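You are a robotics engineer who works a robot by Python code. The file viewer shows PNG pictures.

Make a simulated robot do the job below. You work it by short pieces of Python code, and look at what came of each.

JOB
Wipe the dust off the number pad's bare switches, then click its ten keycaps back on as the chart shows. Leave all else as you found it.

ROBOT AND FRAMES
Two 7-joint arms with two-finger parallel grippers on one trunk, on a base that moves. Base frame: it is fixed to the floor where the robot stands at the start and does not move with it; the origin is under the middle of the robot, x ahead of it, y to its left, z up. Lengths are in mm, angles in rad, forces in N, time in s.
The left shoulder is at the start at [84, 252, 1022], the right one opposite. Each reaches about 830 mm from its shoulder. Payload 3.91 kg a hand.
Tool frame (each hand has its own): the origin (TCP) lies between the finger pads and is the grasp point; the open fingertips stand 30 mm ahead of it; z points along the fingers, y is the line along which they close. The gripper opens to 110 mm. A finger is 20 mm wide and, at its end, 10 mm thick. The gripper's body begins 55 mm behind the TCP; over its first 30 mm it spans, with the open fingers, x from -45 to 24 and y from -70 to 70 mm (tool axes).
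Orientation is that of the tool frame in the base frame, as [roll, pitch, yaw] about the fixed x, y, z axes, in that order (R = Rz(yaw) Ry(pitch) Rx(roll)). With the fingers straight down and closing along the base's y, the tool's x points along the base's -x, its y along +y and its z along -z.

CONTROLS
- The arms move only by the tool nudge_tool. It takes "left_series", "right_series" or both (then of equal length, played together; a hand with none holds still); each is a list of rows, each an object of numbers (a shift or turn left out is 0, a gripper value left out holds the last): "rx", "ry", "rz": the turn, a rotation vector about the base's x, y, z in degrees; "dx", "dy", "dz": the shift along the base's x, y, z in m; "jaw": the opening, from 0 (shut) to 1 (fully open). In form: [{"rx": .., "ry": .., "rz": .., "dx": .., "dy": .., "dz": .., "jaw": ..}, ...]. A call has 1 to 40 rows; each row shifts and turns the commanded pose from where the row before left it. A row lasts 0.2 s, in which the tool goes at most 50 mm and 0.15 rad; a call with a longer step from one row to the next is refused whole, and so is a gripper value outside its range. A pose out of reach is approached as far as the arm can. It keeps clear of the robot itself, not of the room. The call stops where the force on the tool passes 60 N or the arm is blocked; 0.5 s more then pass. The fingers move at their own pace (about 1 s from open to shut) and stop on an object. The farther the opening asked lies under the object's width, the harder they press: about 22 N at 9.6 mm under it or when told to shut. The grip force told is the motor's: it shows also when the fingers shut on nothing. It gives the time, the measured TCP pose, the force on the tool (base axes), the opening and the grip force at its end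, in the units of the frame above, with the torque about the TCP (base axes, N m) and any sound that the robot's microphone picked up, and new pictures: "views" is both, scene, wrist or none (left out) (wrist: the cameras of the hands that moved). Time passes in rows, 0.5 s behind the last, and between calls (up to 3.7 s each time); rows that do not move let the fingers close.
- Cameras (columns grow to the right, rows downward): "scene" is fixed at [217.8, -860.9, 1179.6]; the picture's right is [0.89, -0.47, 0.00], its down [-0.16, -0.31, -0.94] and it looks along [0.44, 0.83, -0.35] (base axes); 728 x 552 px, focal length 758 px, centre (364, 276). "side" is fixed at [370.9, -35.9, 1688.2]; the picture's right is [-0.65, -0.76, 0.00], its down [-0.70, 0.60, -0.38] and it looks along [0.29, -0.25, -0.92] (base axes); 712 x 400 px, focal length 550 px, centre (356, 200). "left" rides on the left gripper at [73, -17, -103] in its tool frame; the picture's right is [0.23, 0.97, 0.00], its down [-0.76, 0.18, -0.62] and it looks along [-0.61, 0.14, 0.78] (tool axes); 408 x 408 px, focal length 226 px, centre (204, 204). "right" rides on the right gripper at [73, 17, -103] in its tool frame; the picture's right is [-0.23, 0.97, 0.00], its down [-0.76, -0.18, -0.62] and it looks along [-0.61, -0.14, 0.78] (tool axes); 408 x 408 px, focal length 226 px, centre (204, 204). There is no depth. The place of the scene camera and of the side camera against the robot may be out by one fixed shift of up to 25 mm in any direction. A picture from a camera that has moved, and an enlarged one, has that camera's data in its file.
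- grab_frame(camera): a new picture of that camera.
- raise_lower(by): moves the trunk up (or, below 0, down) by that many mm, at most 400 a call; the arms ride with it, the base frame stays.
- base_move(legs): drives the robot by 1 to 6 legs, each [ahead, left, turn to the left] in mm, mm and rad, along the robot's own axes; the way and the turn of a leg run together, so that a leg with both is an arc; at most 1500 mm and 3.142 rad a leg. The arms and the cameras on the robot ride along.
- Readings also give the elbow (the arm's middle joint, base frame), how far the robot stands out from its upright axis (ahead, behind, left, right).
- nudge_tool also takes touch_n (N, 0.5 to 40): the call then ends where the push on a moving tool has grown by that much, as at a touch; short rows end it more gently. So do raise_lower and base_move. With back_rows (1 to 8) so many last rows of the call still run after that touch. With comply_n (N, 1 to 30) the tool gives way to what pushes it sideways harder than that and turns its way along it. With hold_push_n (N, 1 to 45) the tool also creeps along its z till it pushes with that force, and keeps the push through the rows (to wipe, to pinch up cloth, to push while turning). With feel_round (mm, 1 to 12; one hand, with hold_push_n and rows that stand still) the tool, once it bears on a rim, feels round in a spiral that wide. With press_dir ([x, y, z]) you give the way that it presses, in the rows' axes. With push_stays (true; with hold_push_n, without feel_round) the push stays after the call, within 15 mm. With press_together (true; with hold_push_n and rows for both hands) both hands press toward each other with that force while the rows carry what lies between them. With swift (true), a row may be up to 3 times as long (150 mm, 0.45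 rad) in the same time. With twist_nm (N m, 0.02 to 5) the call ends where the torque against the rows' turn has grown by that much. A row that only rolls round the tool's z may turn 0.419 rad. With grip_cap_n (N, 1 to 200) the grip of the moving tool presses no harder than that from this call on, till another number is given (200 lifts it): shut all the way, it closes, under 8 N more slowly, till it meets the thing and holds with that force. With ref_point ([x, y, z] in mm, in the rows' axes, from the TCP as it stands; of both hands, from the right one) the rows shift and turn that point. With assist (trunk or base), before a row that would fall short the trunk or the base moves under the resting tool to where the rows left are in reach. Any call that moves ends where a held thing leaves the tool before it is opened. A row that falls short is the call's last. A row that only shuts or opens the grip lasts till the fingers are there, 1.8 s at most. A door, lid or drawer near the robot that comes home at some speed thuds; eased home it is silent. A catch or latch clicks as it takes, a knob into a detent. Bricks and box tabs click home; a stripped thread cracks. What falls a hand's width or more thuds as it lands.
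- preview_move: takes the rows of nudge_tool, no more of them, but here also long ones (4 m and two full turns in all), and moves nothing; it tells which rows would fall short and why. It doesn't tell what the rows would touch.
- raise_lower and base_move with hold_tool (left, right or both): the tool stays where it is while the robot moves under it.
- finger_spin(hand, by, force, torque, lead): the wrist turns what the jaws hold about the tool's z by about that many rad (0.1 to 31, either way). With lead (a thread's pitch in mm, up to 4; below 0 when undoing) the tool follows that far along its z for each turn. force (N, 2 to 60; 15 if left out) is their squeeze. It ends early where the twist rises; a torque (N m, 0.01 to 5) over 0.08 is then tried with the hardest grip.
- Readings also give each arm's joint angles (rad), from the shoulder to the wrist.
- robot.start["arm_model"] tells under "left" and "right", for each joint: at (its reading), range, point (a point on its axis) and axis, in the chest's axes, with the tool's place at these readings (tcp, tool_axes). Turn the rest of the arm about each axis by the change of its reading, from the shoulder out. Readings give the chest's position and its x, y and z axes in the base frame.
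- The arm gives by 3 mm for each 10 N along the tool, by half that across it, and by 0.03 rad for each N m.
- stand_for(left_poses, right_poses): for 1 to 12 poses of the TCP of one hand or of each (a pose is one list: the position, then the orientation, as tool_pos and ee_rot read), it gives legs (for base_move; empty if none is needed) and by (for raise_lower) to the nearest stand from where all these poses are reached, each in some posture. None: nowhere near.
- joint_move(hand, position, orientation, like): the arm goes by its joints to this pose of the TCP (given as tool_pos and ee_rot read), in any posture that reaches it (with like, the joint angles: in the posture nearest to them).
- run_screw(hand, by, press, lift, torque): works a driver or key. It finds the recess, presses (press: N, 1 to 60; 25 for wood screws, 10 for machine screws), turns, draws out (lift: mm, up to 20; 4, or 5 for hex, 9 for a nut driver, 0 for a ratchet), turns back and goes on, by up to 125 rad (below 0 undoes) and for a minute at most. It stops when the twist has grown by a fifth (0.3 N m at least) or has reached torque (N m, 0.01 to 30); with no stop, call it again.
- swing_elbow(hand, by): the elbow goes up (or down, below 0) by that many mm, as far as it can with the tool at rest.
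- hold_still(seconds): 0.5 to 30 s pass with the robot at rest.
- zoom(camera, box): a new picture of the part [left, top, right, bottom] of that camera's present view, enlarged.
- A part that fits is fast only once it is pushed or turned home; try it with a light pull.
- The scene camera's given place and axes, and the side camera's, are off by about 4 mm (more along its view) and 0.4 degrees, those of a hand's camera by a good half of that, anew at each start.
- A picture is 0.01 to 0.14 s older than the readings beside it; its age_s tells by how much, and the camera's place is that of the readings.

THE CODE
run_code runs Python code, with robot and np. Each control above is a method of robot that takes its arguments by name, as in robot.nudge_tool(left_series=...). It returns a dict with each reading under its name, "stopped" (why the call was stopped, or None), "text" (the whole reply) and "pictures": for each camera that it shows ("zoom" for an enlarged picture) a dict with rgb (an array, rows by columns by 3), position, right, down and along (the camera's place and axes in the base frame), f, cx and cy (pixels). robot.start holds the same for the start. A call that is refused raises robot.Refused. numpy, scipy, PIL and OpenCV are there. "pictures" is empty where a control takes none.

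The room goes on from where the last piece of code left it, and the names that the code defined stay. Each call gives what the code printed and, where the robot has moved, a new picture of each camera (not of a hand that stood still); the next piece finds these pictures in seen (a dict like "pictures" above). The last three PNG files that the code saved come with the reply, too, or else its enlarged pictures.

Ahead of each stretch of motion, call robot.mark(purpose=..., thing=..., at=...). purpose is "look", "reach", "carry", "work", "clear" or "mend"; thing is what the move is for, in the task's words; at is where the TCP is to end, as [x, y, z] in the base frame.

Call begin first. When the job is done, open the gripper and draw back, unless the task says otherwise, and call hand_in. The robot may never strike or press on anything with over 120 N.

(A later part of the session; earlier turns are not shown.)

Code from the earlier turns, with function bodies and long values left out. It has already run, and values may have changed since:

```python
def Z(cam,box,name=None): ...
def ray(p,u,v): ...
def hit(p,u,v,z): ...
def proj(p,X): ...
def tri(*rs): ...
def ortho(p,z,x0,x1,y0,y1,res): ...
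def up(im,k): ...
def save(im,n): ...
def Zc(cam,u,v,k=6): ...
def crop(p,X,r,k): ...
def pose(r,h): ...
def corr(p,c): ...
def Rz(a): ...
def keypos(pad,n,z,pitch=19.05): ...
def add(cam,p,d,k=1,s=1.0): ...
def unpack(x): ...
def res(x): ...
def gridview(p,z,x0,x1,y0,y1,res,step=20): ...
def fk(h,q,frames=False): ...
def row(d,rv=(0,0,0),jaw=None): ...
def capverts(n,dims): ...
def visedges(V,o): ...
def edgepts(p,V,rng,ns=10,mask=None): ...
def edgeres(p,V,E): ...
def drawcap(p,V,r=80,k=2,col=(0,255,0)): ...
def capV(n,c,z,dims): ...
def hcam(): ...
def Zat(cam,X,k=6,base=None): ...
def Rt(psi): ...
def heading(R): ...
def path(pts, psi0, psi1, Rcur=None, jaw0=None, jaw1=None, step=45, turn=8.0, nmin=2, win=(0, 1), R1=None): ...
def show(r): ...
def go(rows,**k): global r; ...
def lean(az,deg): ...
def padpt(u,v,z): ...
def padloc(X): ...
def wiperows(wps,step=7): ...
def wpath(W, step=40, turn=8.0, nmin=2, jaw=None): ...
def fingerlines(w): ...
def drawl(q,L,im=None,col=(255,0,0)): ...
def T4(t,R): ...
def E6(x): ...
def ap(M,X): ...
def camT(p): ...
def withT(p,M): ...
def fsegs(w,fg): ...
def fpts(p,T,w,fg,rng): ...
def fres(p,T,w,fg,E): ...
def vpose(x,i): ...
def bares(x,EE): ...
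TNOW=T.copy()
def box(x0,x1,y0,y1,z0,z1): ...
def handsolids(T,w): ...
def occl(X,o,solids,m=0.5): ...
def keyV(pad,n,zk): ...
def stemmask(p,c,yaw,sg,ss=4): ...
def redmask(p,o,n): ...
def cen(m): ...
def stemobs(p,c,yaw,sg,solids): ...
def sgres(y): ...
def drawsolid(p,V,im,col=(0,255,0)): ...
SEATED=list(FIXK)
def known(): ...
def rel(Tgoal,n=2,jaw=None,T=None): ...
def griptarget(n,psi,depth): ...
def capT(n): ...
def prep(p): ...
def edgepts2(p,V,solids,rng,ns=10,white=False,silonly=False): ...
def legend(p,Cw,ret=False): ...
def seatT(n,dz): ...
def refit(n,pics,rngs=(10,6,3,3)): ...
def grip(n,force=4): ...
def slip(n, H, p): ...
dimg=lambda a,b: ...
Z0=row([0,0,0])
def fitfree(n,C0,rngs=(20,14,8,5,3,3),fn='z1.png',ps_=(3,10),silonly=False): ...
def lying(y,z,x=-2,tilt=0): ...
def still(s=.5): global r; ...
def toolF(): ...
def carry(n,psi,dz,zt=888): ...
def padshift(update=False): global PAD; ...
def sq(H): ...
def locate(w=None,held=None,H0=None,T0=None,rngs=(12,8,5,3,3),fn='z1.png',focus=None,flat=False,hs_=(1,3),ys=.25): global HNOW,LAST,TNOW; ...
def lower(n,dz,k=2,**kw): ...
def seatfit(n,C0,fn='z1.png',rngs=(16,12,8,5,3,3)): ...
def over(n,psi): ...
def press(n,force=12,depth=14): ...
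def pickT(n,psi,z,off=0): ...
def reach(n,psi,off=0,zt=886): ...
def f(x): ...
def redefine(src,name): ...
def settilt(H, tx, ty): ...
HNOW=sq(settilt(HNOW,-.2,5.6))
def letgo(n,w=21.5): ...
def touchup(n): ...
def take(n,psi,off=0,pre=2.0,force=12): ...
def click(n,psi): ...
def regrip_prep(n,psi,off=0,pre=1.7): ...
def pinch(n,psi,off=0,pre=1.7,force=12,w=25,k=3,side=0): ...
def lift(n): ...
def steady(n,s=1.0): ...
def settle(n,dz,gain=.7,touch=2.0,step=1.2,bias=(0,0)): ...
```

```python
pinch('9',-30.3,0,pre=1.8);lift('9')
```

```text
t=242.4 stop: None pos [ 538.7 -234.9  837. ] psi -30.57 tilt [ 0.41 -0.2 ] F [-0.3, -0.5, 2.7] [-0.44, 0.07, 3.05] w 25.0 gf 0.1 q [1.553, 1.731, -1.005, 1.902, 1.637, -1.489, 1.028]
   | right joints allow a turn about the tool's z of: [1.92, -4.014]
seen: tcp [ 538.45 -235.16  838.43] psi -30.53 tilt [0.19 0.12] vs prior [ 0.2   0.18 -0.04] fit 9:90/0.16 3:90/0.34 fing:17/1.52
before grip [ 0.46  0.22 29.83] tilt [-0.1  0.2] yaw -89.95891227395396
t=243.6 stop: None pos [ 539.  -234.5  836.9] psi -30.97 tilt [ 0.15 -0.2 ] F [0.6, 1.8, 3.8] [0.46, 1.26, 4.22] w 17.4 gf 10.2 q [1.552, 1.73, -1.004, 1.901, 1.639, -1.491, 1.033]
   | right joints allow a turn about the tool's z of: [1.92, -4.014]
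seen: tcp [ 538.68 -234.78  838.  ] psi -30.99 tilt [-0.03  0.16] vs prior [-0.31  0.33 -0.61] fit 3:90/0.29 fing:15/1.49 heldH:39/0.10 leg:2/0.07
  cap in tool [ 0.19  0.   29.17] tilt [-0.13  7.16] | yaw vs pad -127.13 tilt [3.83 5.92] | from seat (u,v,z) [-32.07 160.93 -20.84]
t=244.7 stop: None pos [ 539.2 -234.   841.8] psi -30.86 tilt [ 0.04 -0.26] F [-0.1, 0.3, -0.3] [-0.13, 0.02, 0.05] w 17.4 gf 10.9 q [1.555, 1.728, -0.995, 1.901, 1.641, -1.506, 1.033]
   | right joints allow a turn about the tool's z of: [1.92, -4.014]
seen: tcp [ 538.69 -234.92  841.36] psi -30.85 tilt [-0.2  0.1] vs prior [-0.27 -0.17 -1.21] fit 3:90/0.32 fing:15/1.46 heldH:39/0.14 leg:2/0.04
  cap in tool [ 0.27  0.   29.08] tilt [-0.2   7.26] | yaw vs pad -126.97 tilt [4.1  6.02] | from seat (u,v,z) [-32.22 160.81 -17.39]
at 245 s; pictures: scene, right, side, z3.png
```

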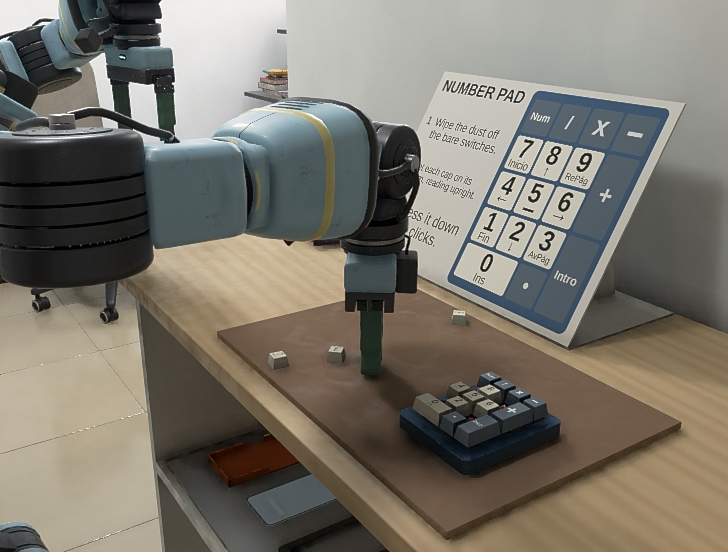

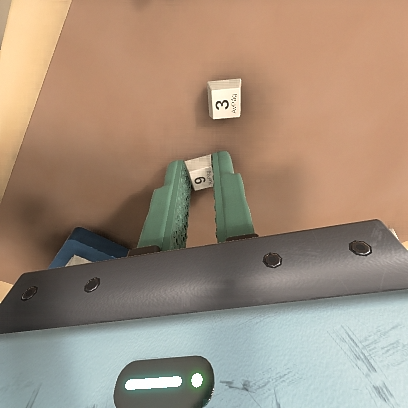

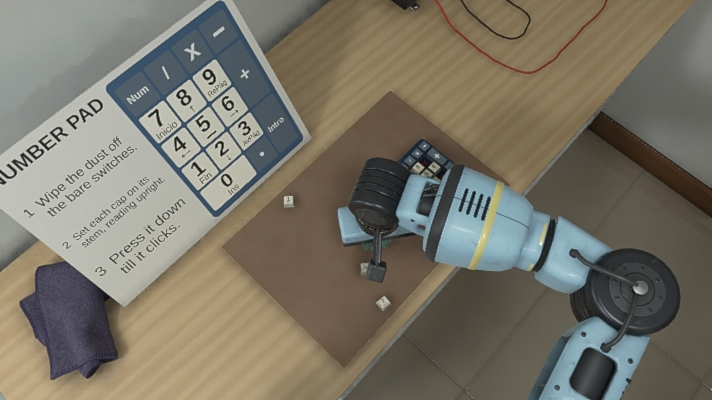

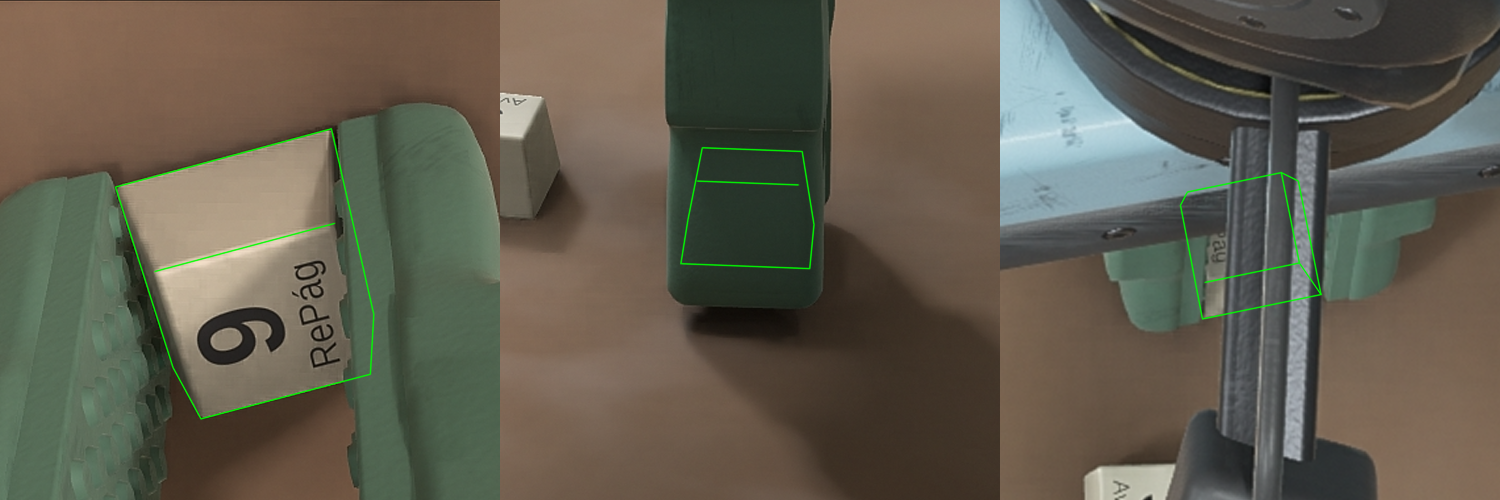

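```python
carry('9',96,21,zt=890)
```

```text
19 every row is in reach
t=249.4 stop: None pos [ 591.5 -390.5  879. ] psi 96.12 tilt [-6.88 -0.45] F [-0.5, 0.2, -0.4] [0.12, 0.2, -0.03] w 17.4 gf 10.7 q [1.641, 1.492, -0.806, 1.131, 1.415, -1.881, -1.775]
   | right joints allow a turn about the tool's z of: [4.712, -1.222]
seen: tcp [ 590.36 -390.23  879.89] psi 96.15 tilt [-7.   -0.23] vs prior [-1.28  0.54 -0.52] fit X:29/0.31 6:42/0.46 +:61/0.31 -:72/0.31 N:44/0.31 2:76/0.30 I:82/0.45 fing:20/0.50 heldH:39/0.25 heldS:35/0.26 leg:2/0.12
  cap in tool [ 0.22  0.   29.18] tilt [-0.29  7.14] | yaw vs pad -0.05 tilt [-0.13 -0.25] | from seat (u,v,z) [-0.57  0.71 21.26]
at 249 s; pictures: scene, right, side, z1.png
```

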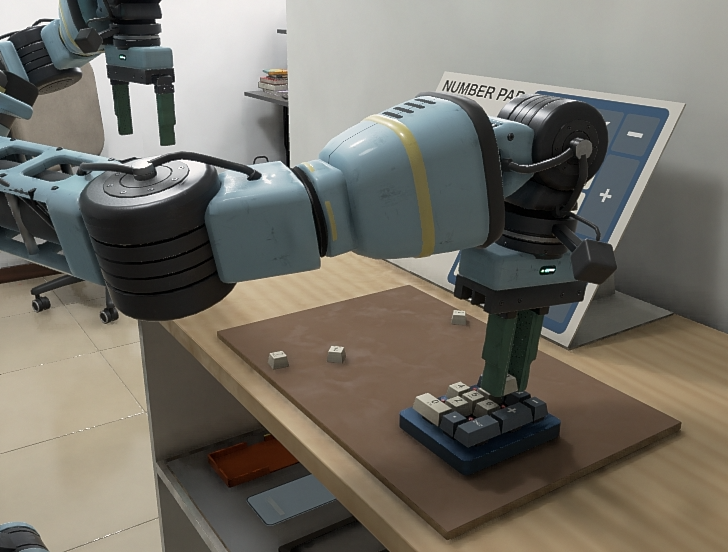

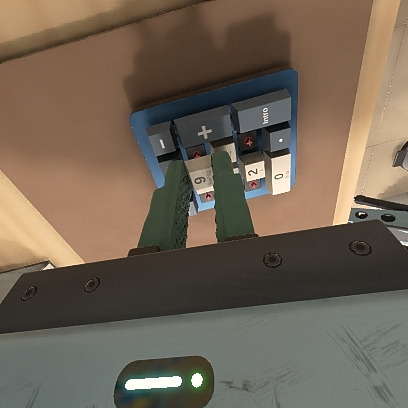

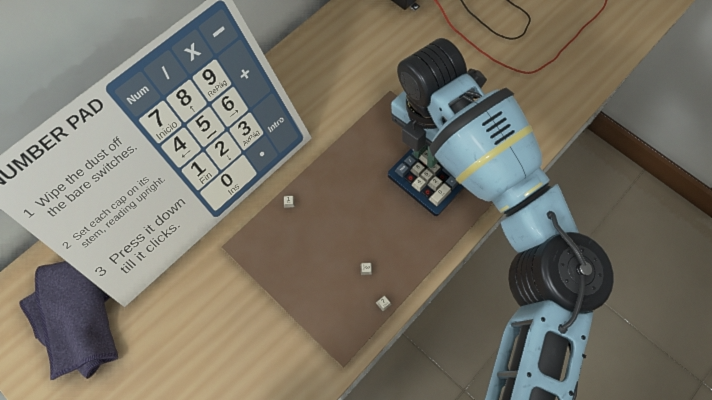

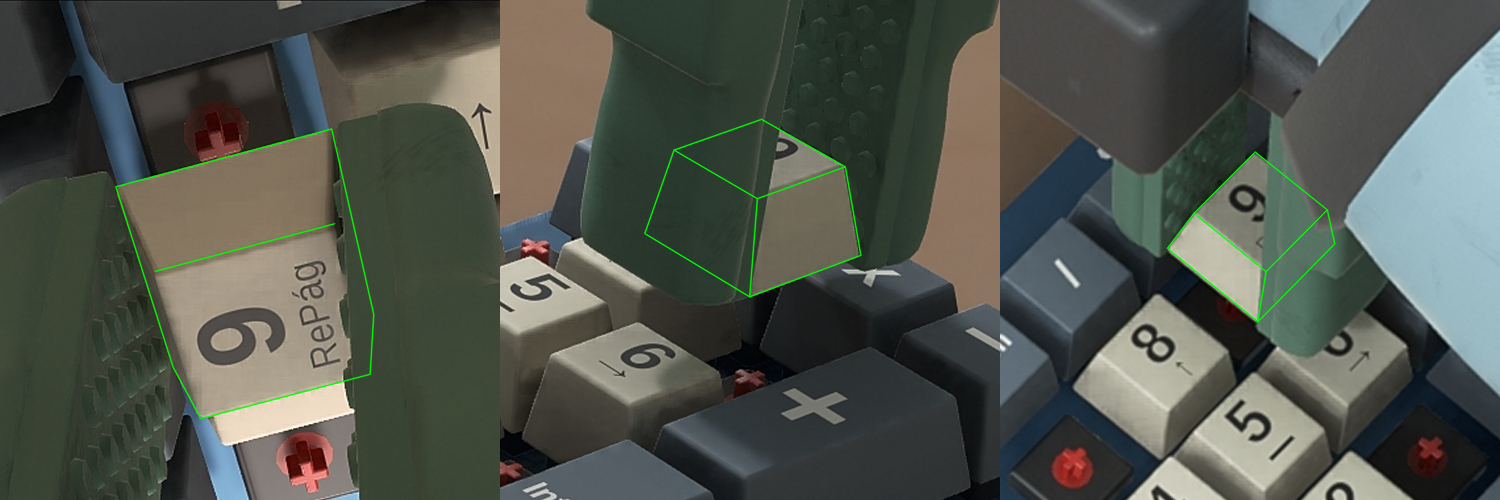

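```python
settle('9',16.8,gain=.7,step=2.5)
```

```text
t=250.6 stop: None pos [ 592.6 -390.6  875.7] psi 96.12 tilt [-6.88 -0.45] F [-0.5, 0.0, -0.8] [0.11, -0.18, -0.14] w 17.4 gf 10.8 q [1.634, 1.491, -0.81, 1.126, 1.417, -1.871, -1.777]
   | right joints allow a turn about the tool's z of: [4.712, -1.222]
seen: tcp [ 591.15 -390.71  875.85] psi 96.14 tilt [-6.99 -0.24] vs prior [-0.81  0.49 -1.14] fit +:61/0.31 -:71/0.32 N:46/0.37 2:81/0.30 I:82/0.44 .:67/0.44 0:69/0.30 fing:19/0.25 heldH:39/0.25 heldS:35/0.51 leg:2/0.14
  cap in tool [ 0.18 -0.01 29.25] tilt [-0.29  7.02] | yaw vs pad -0.05 tilt [-0.02 -0.22] | from seat (u,v,z) [ 0.17  0.19 17.15]
at 251 s; pictures: scene, right, side, z1.png
```

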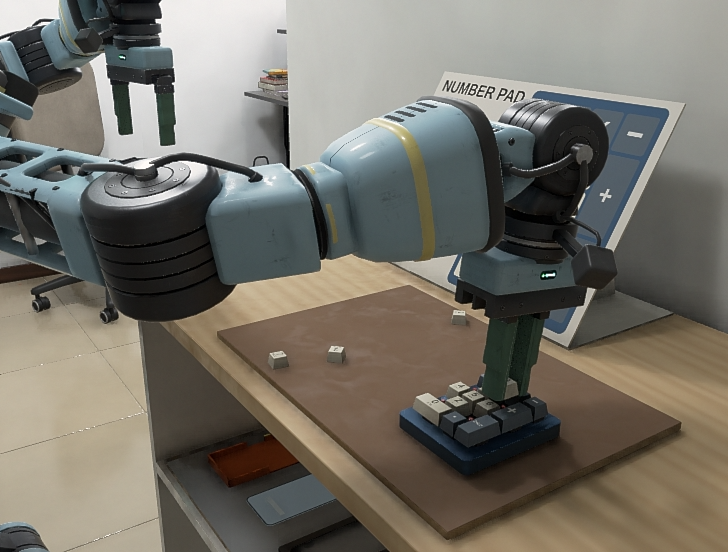

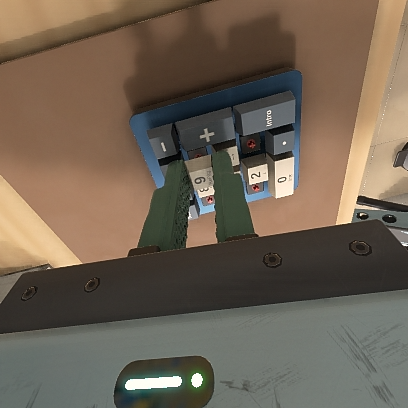

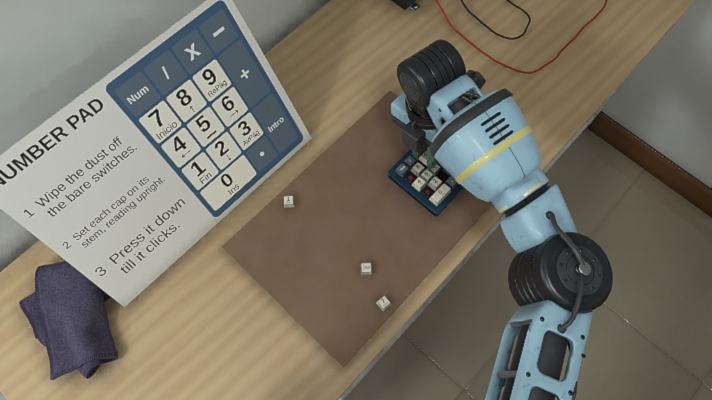

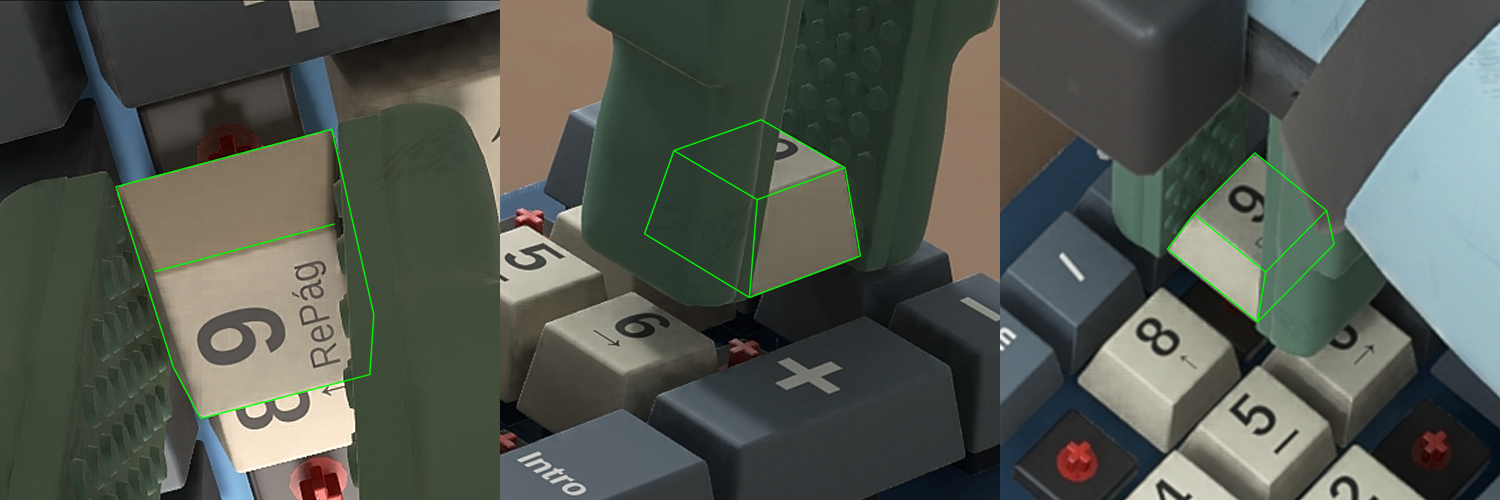

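```python
Cw=letgo('9',22)
```

```text
t=251.8 stop: None pos [ 592.6 -390.6  875.7] psi 96.12 tilt [-6.88 -0.45] F [-0.7, -0.6, -0.8] [-0.08, -0.12, -0.1] w 22.2 gf 0.0 q [1.634, 1.491, -0.81, 1.126, 1.417, -1.871, -1.777]
   | right joints allow a turn about the tool's z of: [4.712, -1.222]
seen: tcp [ 591.18 -390.79  875.97] psi 96.11 tilt [-7.02 -0.25] vs prior [-0.74  0.42 -1.02] fit 8:46/0.30 +:67/0.30 -:73/0.45 N:52/0.30 2:58/0.31 I:82/0.45 .:66/0.45 fing:39/0.63
  cap 9 fit 0.22 [69, 19, 0] [0] yaw vs pad -0.27 tilt [-0.25 -0.6 ] from seat [-0.16 -0.31  1.36]
at 252 s; pictures: scene, right, side, z1.png
```

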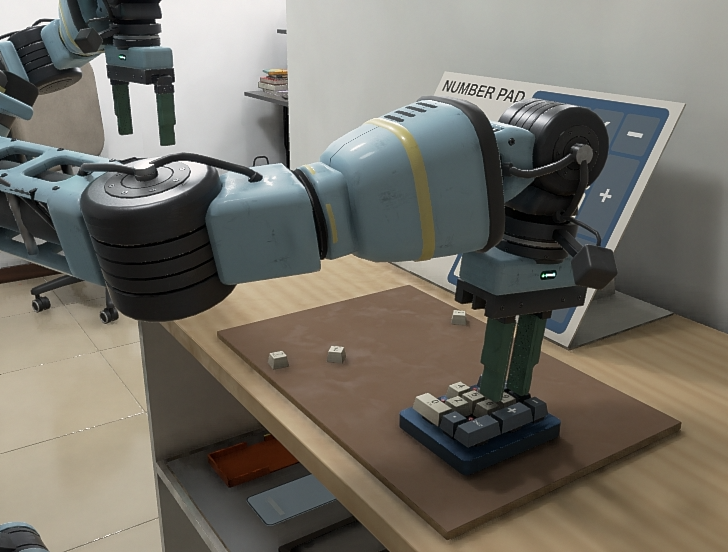

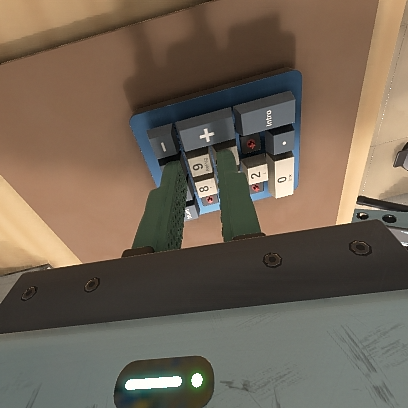

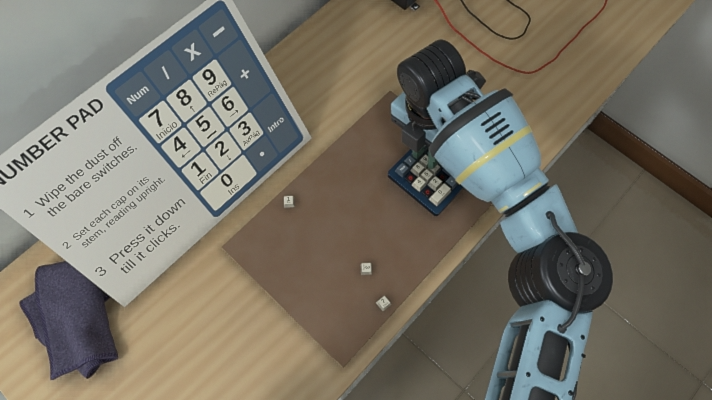

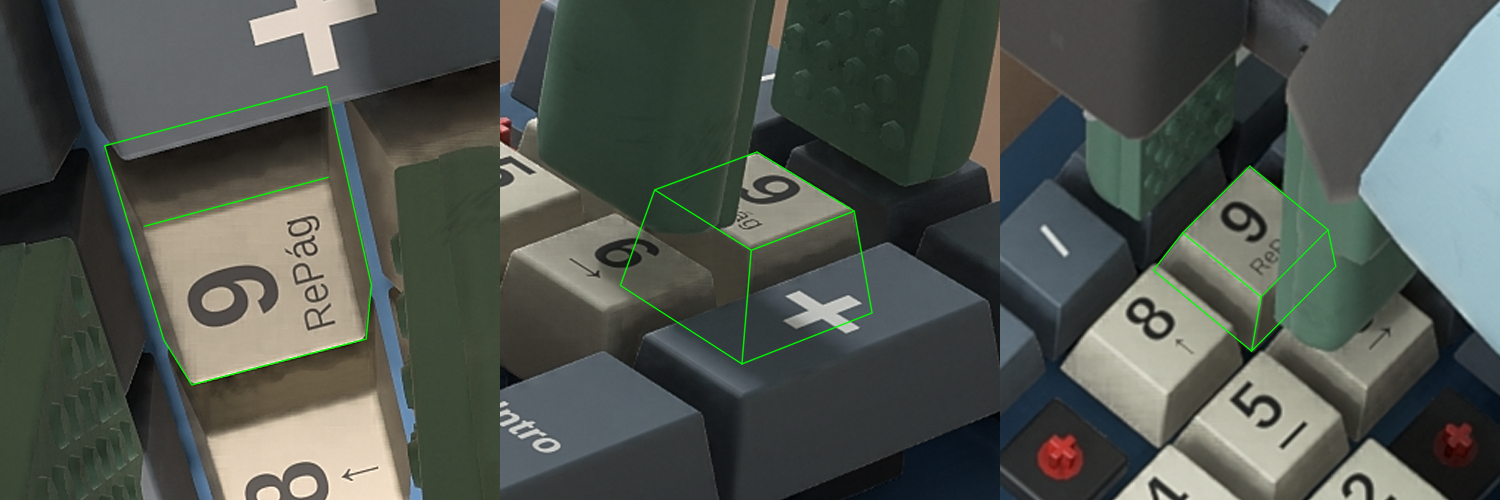

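```python
click('9',96)
assert '9' in SEATED
reach('7',89.2,0);touchup('7')
```

```text
t=253.2 stop: None pos [ 588.1 -391.4  877.5] psi 96.29 tilt [-0.05  0.11] F [0.2, -0.8, 0.6] [-0.17, 0.16, -0.01] w 0.0 gf 16.3 q [1.566, 1.609, -0.841, 1.246, 1.557, -1.691, -1.737]
   | right joints allow a turn about the tool's z of: [4.712, -1.222]
t=255.2 stop: stopped in row 7 (right hand): the force on the tool changed by as much as was asked; the commanded pose now lies on the row's line, as far along as the tool got pos [ 588.2 -391.5  870.9] psi 96.29 tilt [0.02 0.12] F [1.0, 0.4, 2.7] None w 0.0 gf 16.9 q [1.55, 1.614, -0.85, 1.251, 1.567, -1.669, -1.735]
   | right joints allow a turn about the tool's z of: [4.712, -1.222]
   | heard: snap
   | stopped in row 7 (right hand): the force on the tool changed by as much as was asked; the commanded pose now lies on the row's line, as far along as the tool got
seen: tcp [ 587.47 -390.83  871.95] psi 96.21 tilt [-0.08  0.3 ] vs prior [-0.22  0.99  0.14] fit 6:47/0.31 +:64/0.44 -:80/0.59 5:36/0.38 2:90/0.30 4:37/0.45 I:81/0.45 fing:10/0.23
  cap 9 fit 0.11 [6, 3, 0] [] yaw vs pad 1.63 tilt [0.48 0.42] from seat [-0.18 -0.08  0.01]
SEATED ['N', '/', 'X', '-', '+', 'I', '.', '5', '6', '8', '0', '4', '2', '9']
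9 every row is in reach
t=257.9 stop: None pos [ 457.6 -179.2  855.2] psi 88.84 tilt [ 0.03 -0.23] F [-0.4, -0.6, 0.9] [0.14, 0.09, 0.15] w 25.0 gf 0.1 q [1.531, 1.906, -0.976, 2.274, 1.705, -1.429, -0.834]
   | right joints allow a turn about the tool's z of: [3.84, -2.094]
seen: tcp [ 456.81 -180.21  854.98] psi 88.89 tilt [-0.14 -0.08] vs prior [ 0.07 -0.25 -0.76] fit 7:81/0.31 3:90/0.30 fing:34/0.50
7 moved [ 0.05  0.11 -1.3 ] 0.5132612912087737
seen: tcp [ 456.85 -180.14  854.94] psi 88.85 tilt [-0.14 -0.07] vs prior [ 0.11 -0.19 -0.8 ] fit 7:85/0.30 3:90/0.30 fing:34/0.50
at 258 s; pictures: scene, right, side, z1.png, z2.png
```

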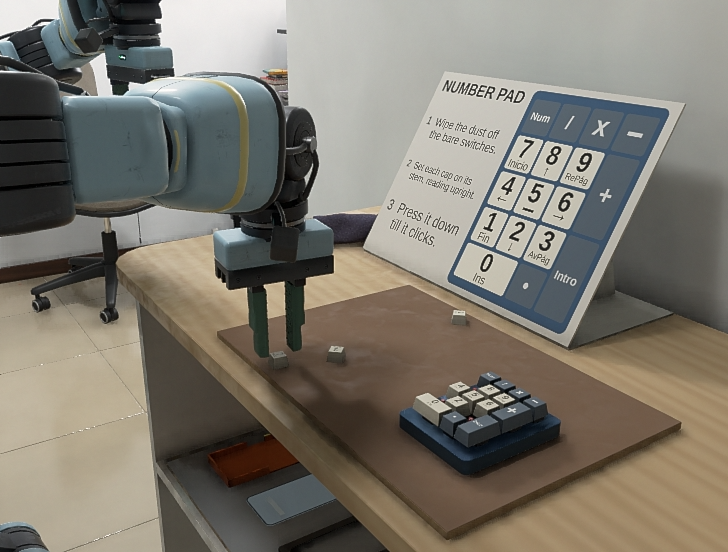

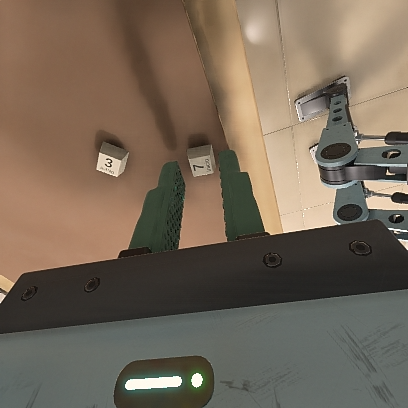

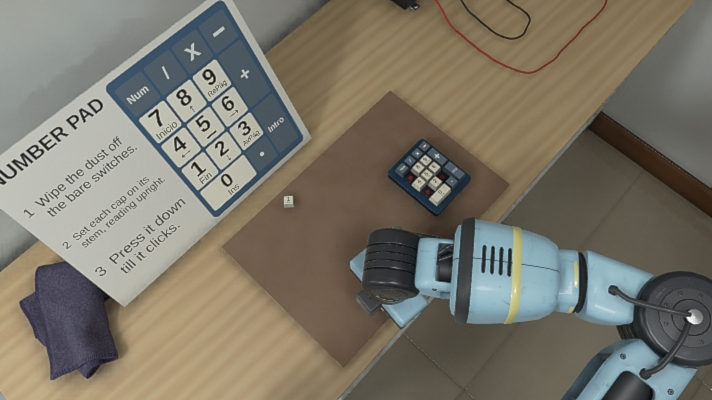

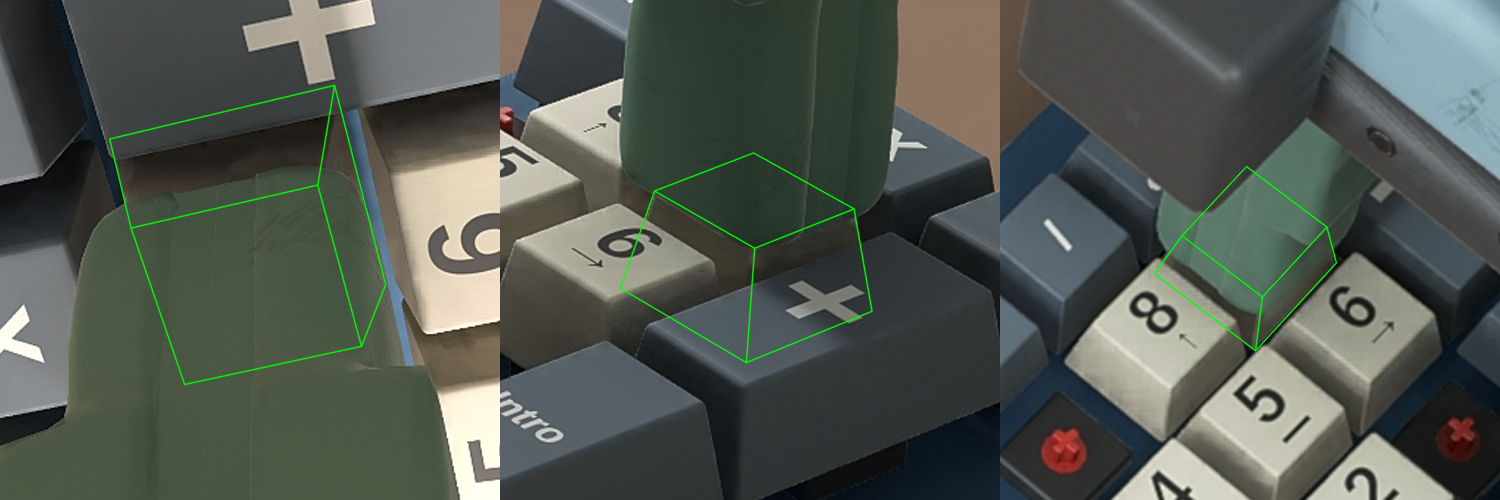

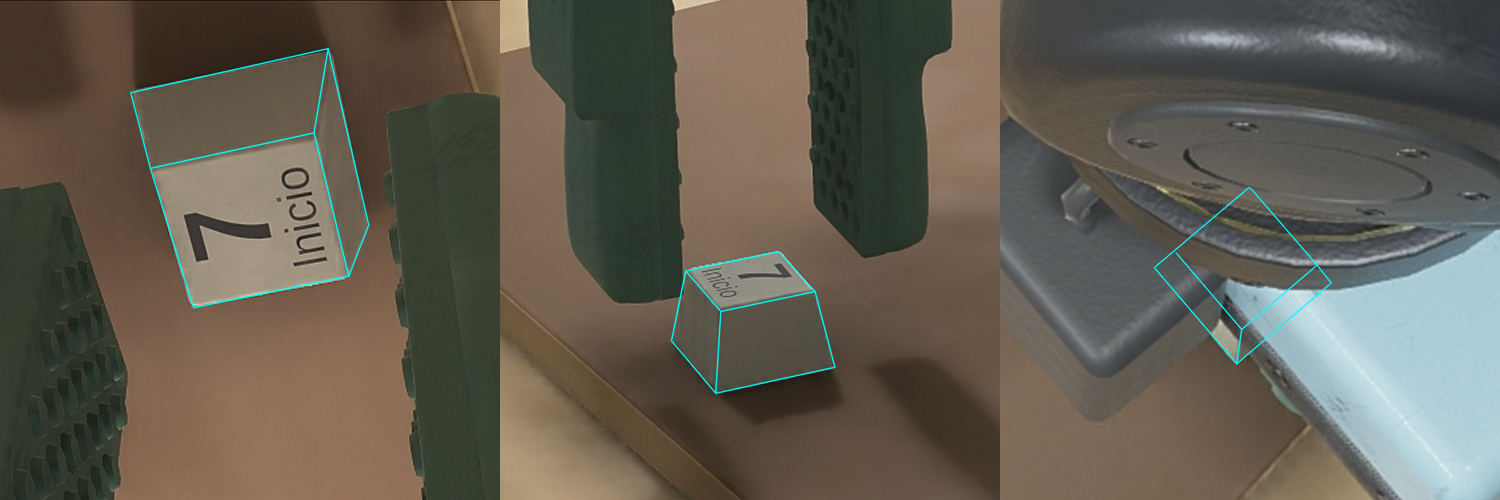

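```python
pinch('7',89,0,pre=1.8);lift('7')
```

```text
t=259.2 stop: None pos [ 456.8 -180.2  837.2] psi 88.04 tilt [0.21 0.16] F [-0.1, 0.4, 4.4] [0.03, -0.15, 4.75] w 25.0 gf 0.2 q [1.51, 1.906, -1.016, 2.276, 1.674, -1.372, -0.82]
   | right joints allow a turn about the tool's z of: [3.84, -2.094]
seen: tcp [ 456.97 -180.22  838.79] psi 88.04 tilt [0.07 0.3 ] vs prior [0.48 0.5  0.15] fit 7:82/0.29 3:90/0.30 fing:26/0.43
before grip [-0.25  0.24 30.2 ] tilt [-0.3  -0.06] yaw -89.83959343299713
t=260.6 stop: None pos [ 456.7 -178.8  838.6] psi 88.10 tilt [ 0.26 -0.12] F [-2.7, -0.2, 6.5] [-1.84, 0.09, 5.6] w 17.4 gf 10.8 q [1.508, 1.906, -1.014, 2.278, 1.67, -1.374, -0.817]
   | right joints allow a turn about the tool's z of: [3.84, -2.094]
seen: tcp [ 456.41 -179.95  838.63] psi 88.08 tilt [0.06 0.1 ] vs prior [ 0.28 -0.73 -1.24] fit 3:90/0.31 fing:27/0.37 heldH:39/0.23 heldS:49/0.48 leg:2/0.22
  cap in tool [-0.15 -0.   29.19] tilt [0.04 6.55] | yaw vs pad -8.06 tilt [-6.61  0.08] | from seat (u,v,z) [-107.84  186.07  -20.24]
t=261.7 stop: None pos [ 457.2 -179.   840.4] psi 88.15 tilt [ 0.37 -0.3 ] F [0.9, -0.6, 0.7] [-0.24, 0.04, 0.0] w 17.4 gf 10.5 q [1.51, 1.909, -1.005, 2.281, 1.674, -1.379, -0.815]
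   | right joints allow a turn about the tool's z of: [3.84, -2.094]
seen: tcp [ 456.49 -180.23  841.74] psi 88.14 tilt [ 0.29 -0.05] vs prior [ 0.48 -0.5  -0.  ] fit 3:90/0.31 fing:27/0.50 heldH:39/0.24 heldS:49/0.48 leg:2/0.23
  cap in tool [-0.01  0.   28.97] tilt [0.08 6.66] | yaw vs pad -7.96 tilt [-6.94  0.2 ] | from seat (u,v,z) [-107.7   185.56  -16.9 ]
at 262 s; pictures: scene, right, side, z3.png
```

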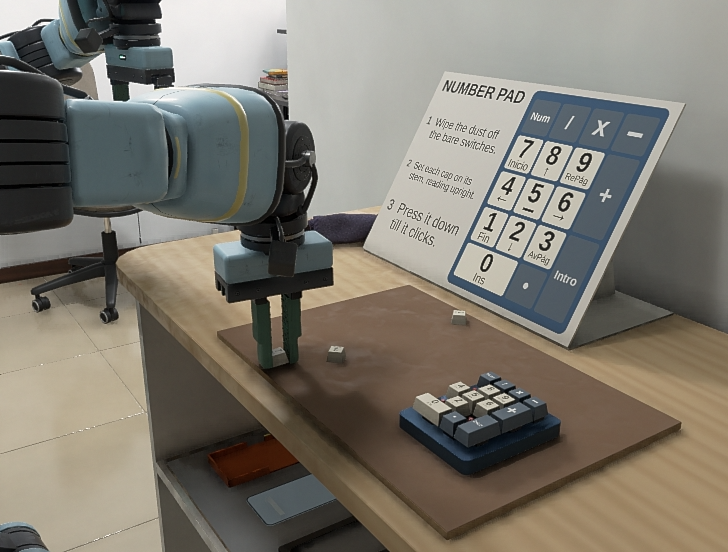

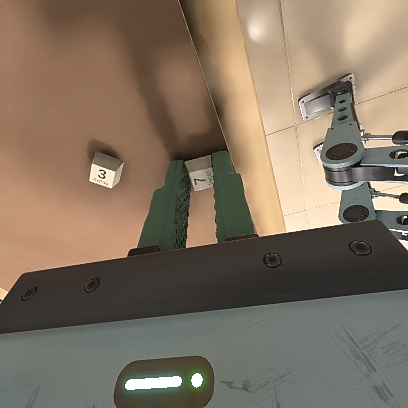

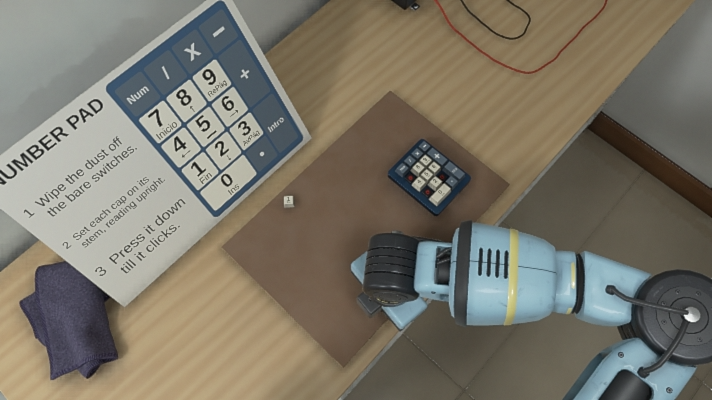

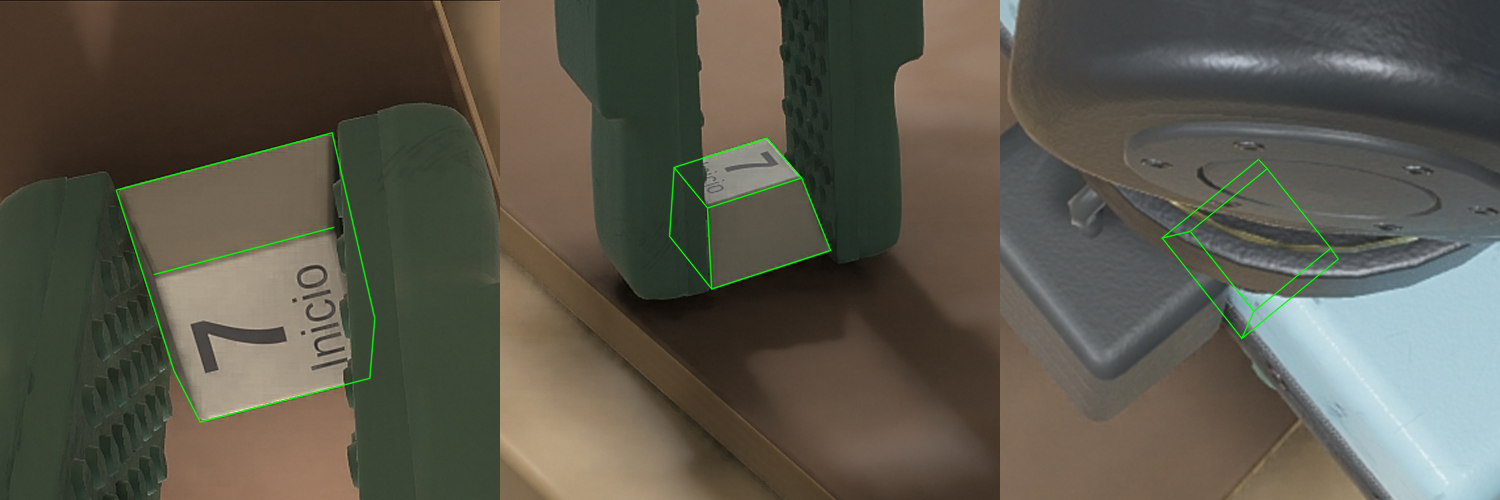

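```python
carry('7',96,21,zt=890)
```

```text
9 every row is in reach
t=264.4 stop: None pos [ 587.2 -353.9  879.3] psi 95.89 tilt [-6.63 -0.68] F [0.2, -0.5, 0.0] [0.2, -0.06, -0.14] w 17.4 gf 11.2 q [1.511, 1.532, -0.723, 1.3, 1.491, -1.857, -1.627]
   | right joints allow a turn about the tool's z of: [4.538, -1.222]
seen: tcp [ 586.64 -353.31  879.36] psi 95.93 tilt [-6.67 -0.5 ] vs prior [-0.15  0.35 -0.88] fit 8:73/0.29 4:44/0.37 /:62/0.45 5:71/0.30 9:88/0.41 X:79/0.35 6:81/0.41 fing:20/0.26 heldH:39/0.25 heldS:36/0.72 leg:2/0.22
  cap in tool [-0.04  0.   29.11] tilt [-0.03  6.45] | yaw vs pad -0.19 tilt [ 0.25 -0.14] | from seat (u,v,z) [-0.19 -0.18 20.78]
at 264 s; pictures: scene, right, side, z1.png
```

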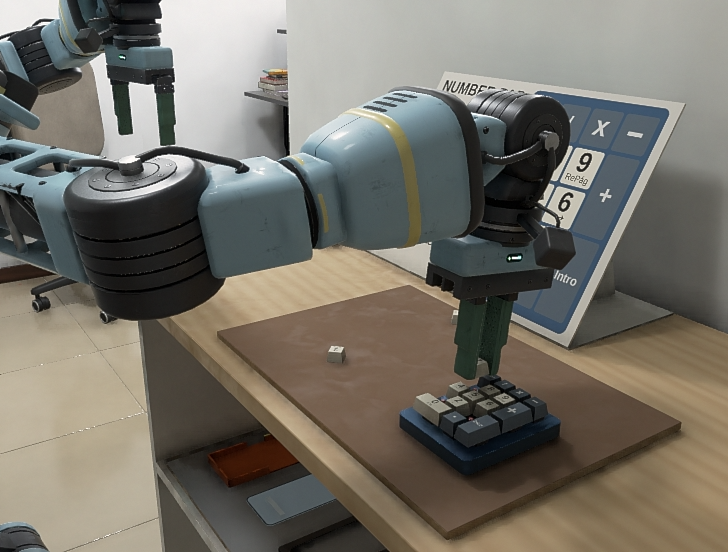

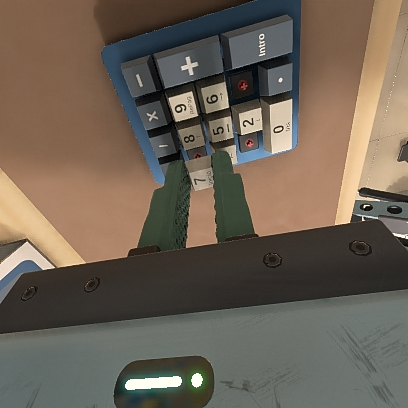

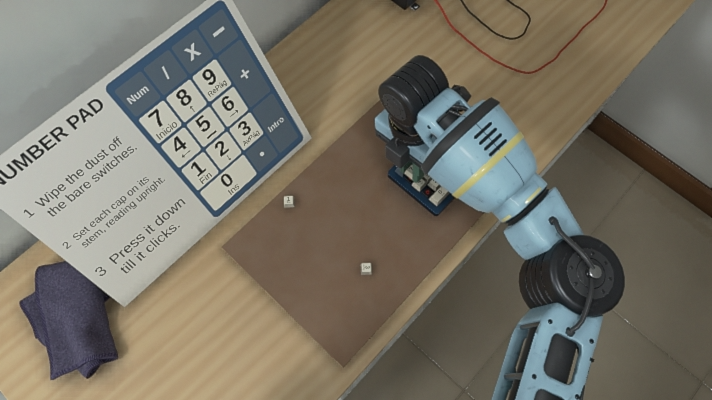

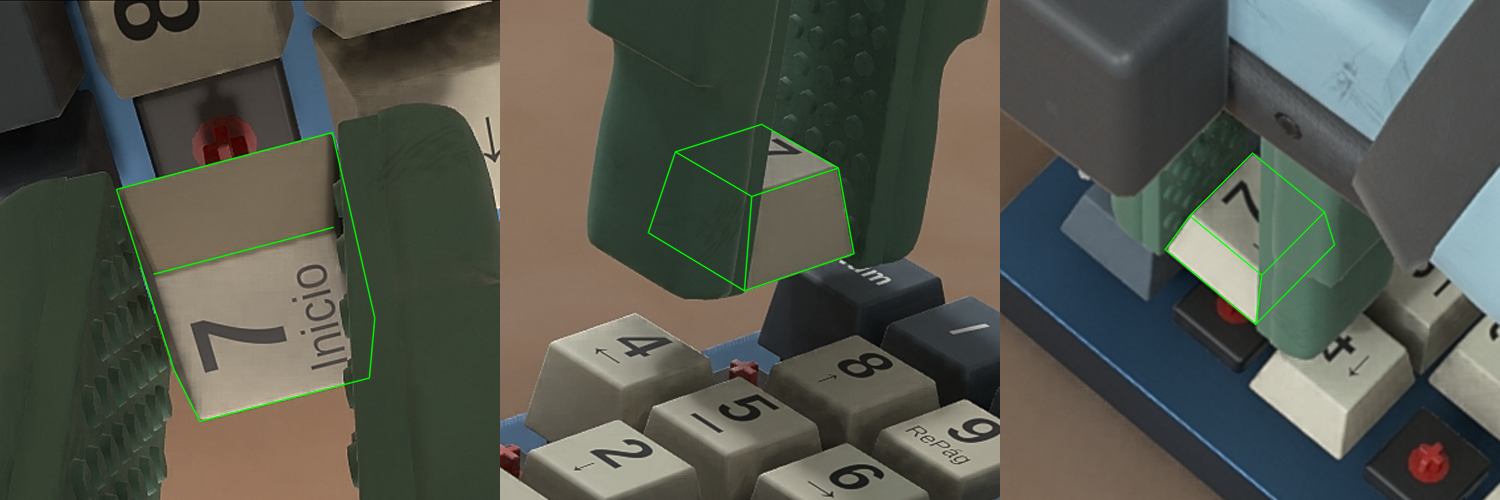

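```python
settle('7',16.6,gain=.6,step=2.5)
```

```text
t=265.6 stop: None pos [ 588.1 -351.8  874.6] psi 95.89 tilt [-6.63 -0.68] F [0.0, -0.3, 0.0] [0.15, -0.08, -0.28] w 17.4 gf 10.6 q [1.503, 1.532, -0.728, 1.304, 1.496, -1.843, -1.623]
   | right joints allow a turn about the tool's z of: [4.538, -1.222]
seen: tcp [ 587.19 -352.42  875.  ] psi 96.00 tilt [-6.71 -0.51] vs prior [-0.16  0.06 -0.33] fit 8:74/0.29 /:61/0.31 5:71/0.43 9:87/0.43 X:75/0.34 6:81/0.34 2:81/0.45 fing:19/0.37 heldH:39/0.24 heldS:36/0.48 leg:2/0.16
  cap in tool [-0.08 -0.   29.2 ] tilt [-0.12  6.38] | yaw vs pad -0.12 tilt [ 0.36 -0.03] | from seat (u,v,z) [ 0.42  0.69 16.33]
at 266 s; pictures: scene, right, side, z1.png
```

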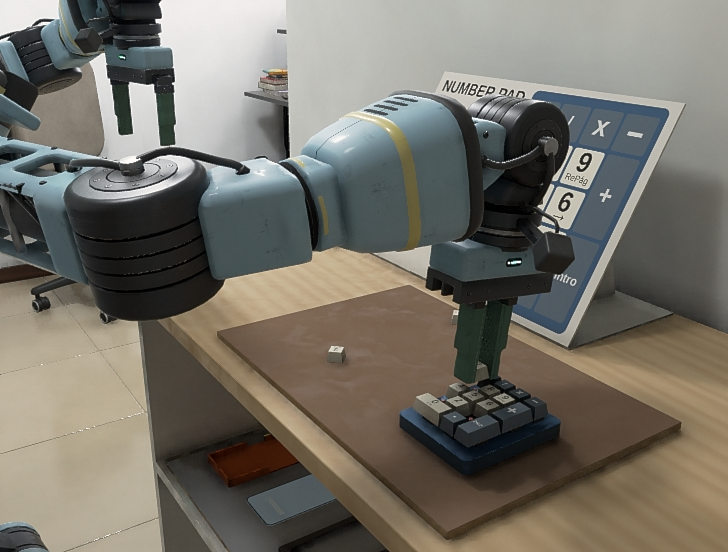

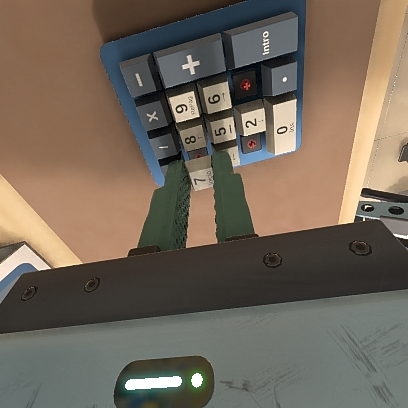

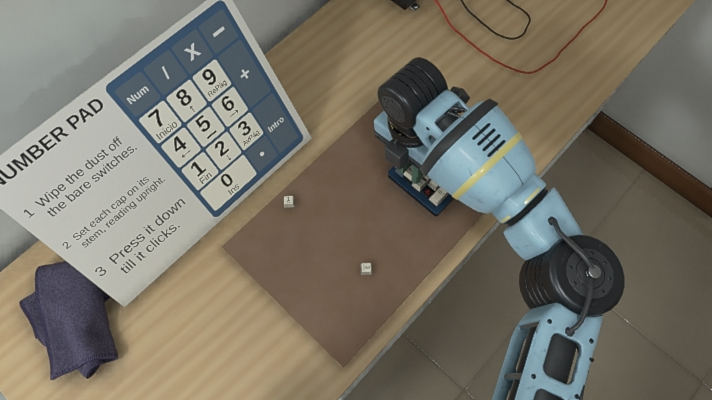

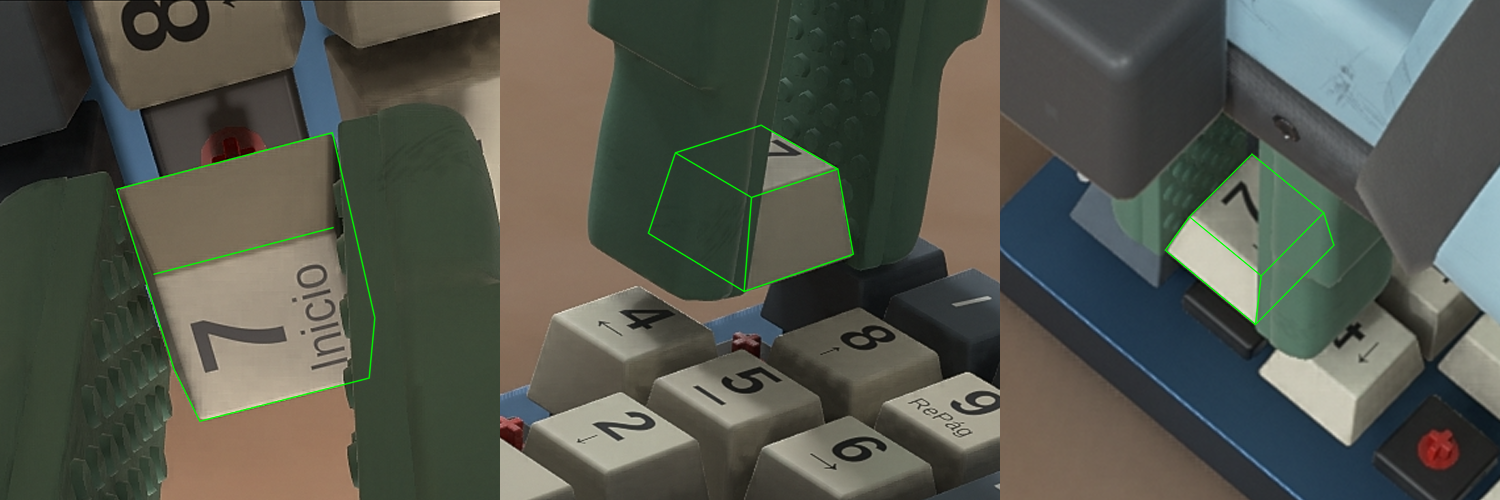

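```python
settle('7',16.4,gain=.6,bias=(-.05,-.15))
```

```text
t=266.6 stop: None pos [ 586.2 -352.8  874.4] psi 95.89 tilt [-6.63 -0.68] F [0.5, 0.2, -0.7] [-0.02, 0.1, -0.13] w 17.4 gf 10.3 q [1.501, 1.534, -0.728, 1.302, 1.497, -1.843, -1.625]
   | right joints allow a turn about the tool's z of: [4.538, -1.222]
seen: tcp [ 586.66 -353.4   875.09] psi 95.97 tilt [-6.67 -0.52] vs prior [ 0.23 -0.16 -0.32] fit 8:72/0.30 /:61/0.30 5:71/0.30 9:86/0.37 X:73/0.30 6:81/0.33 2:83/0.46 fing:20/0.36 heldH:39/0.24 heldS:36/0.48 leg:2/0.17
  cap in tool [-0.11 -0.01 29.26] tilt [-0.17  6.33] | yaw vs pad -0.16 tilt [0.37 0.03] | from seat (u,v,z) [-0.19 -0.21 16.36]
at 267 s; pictures: scene, side, z1.png
```

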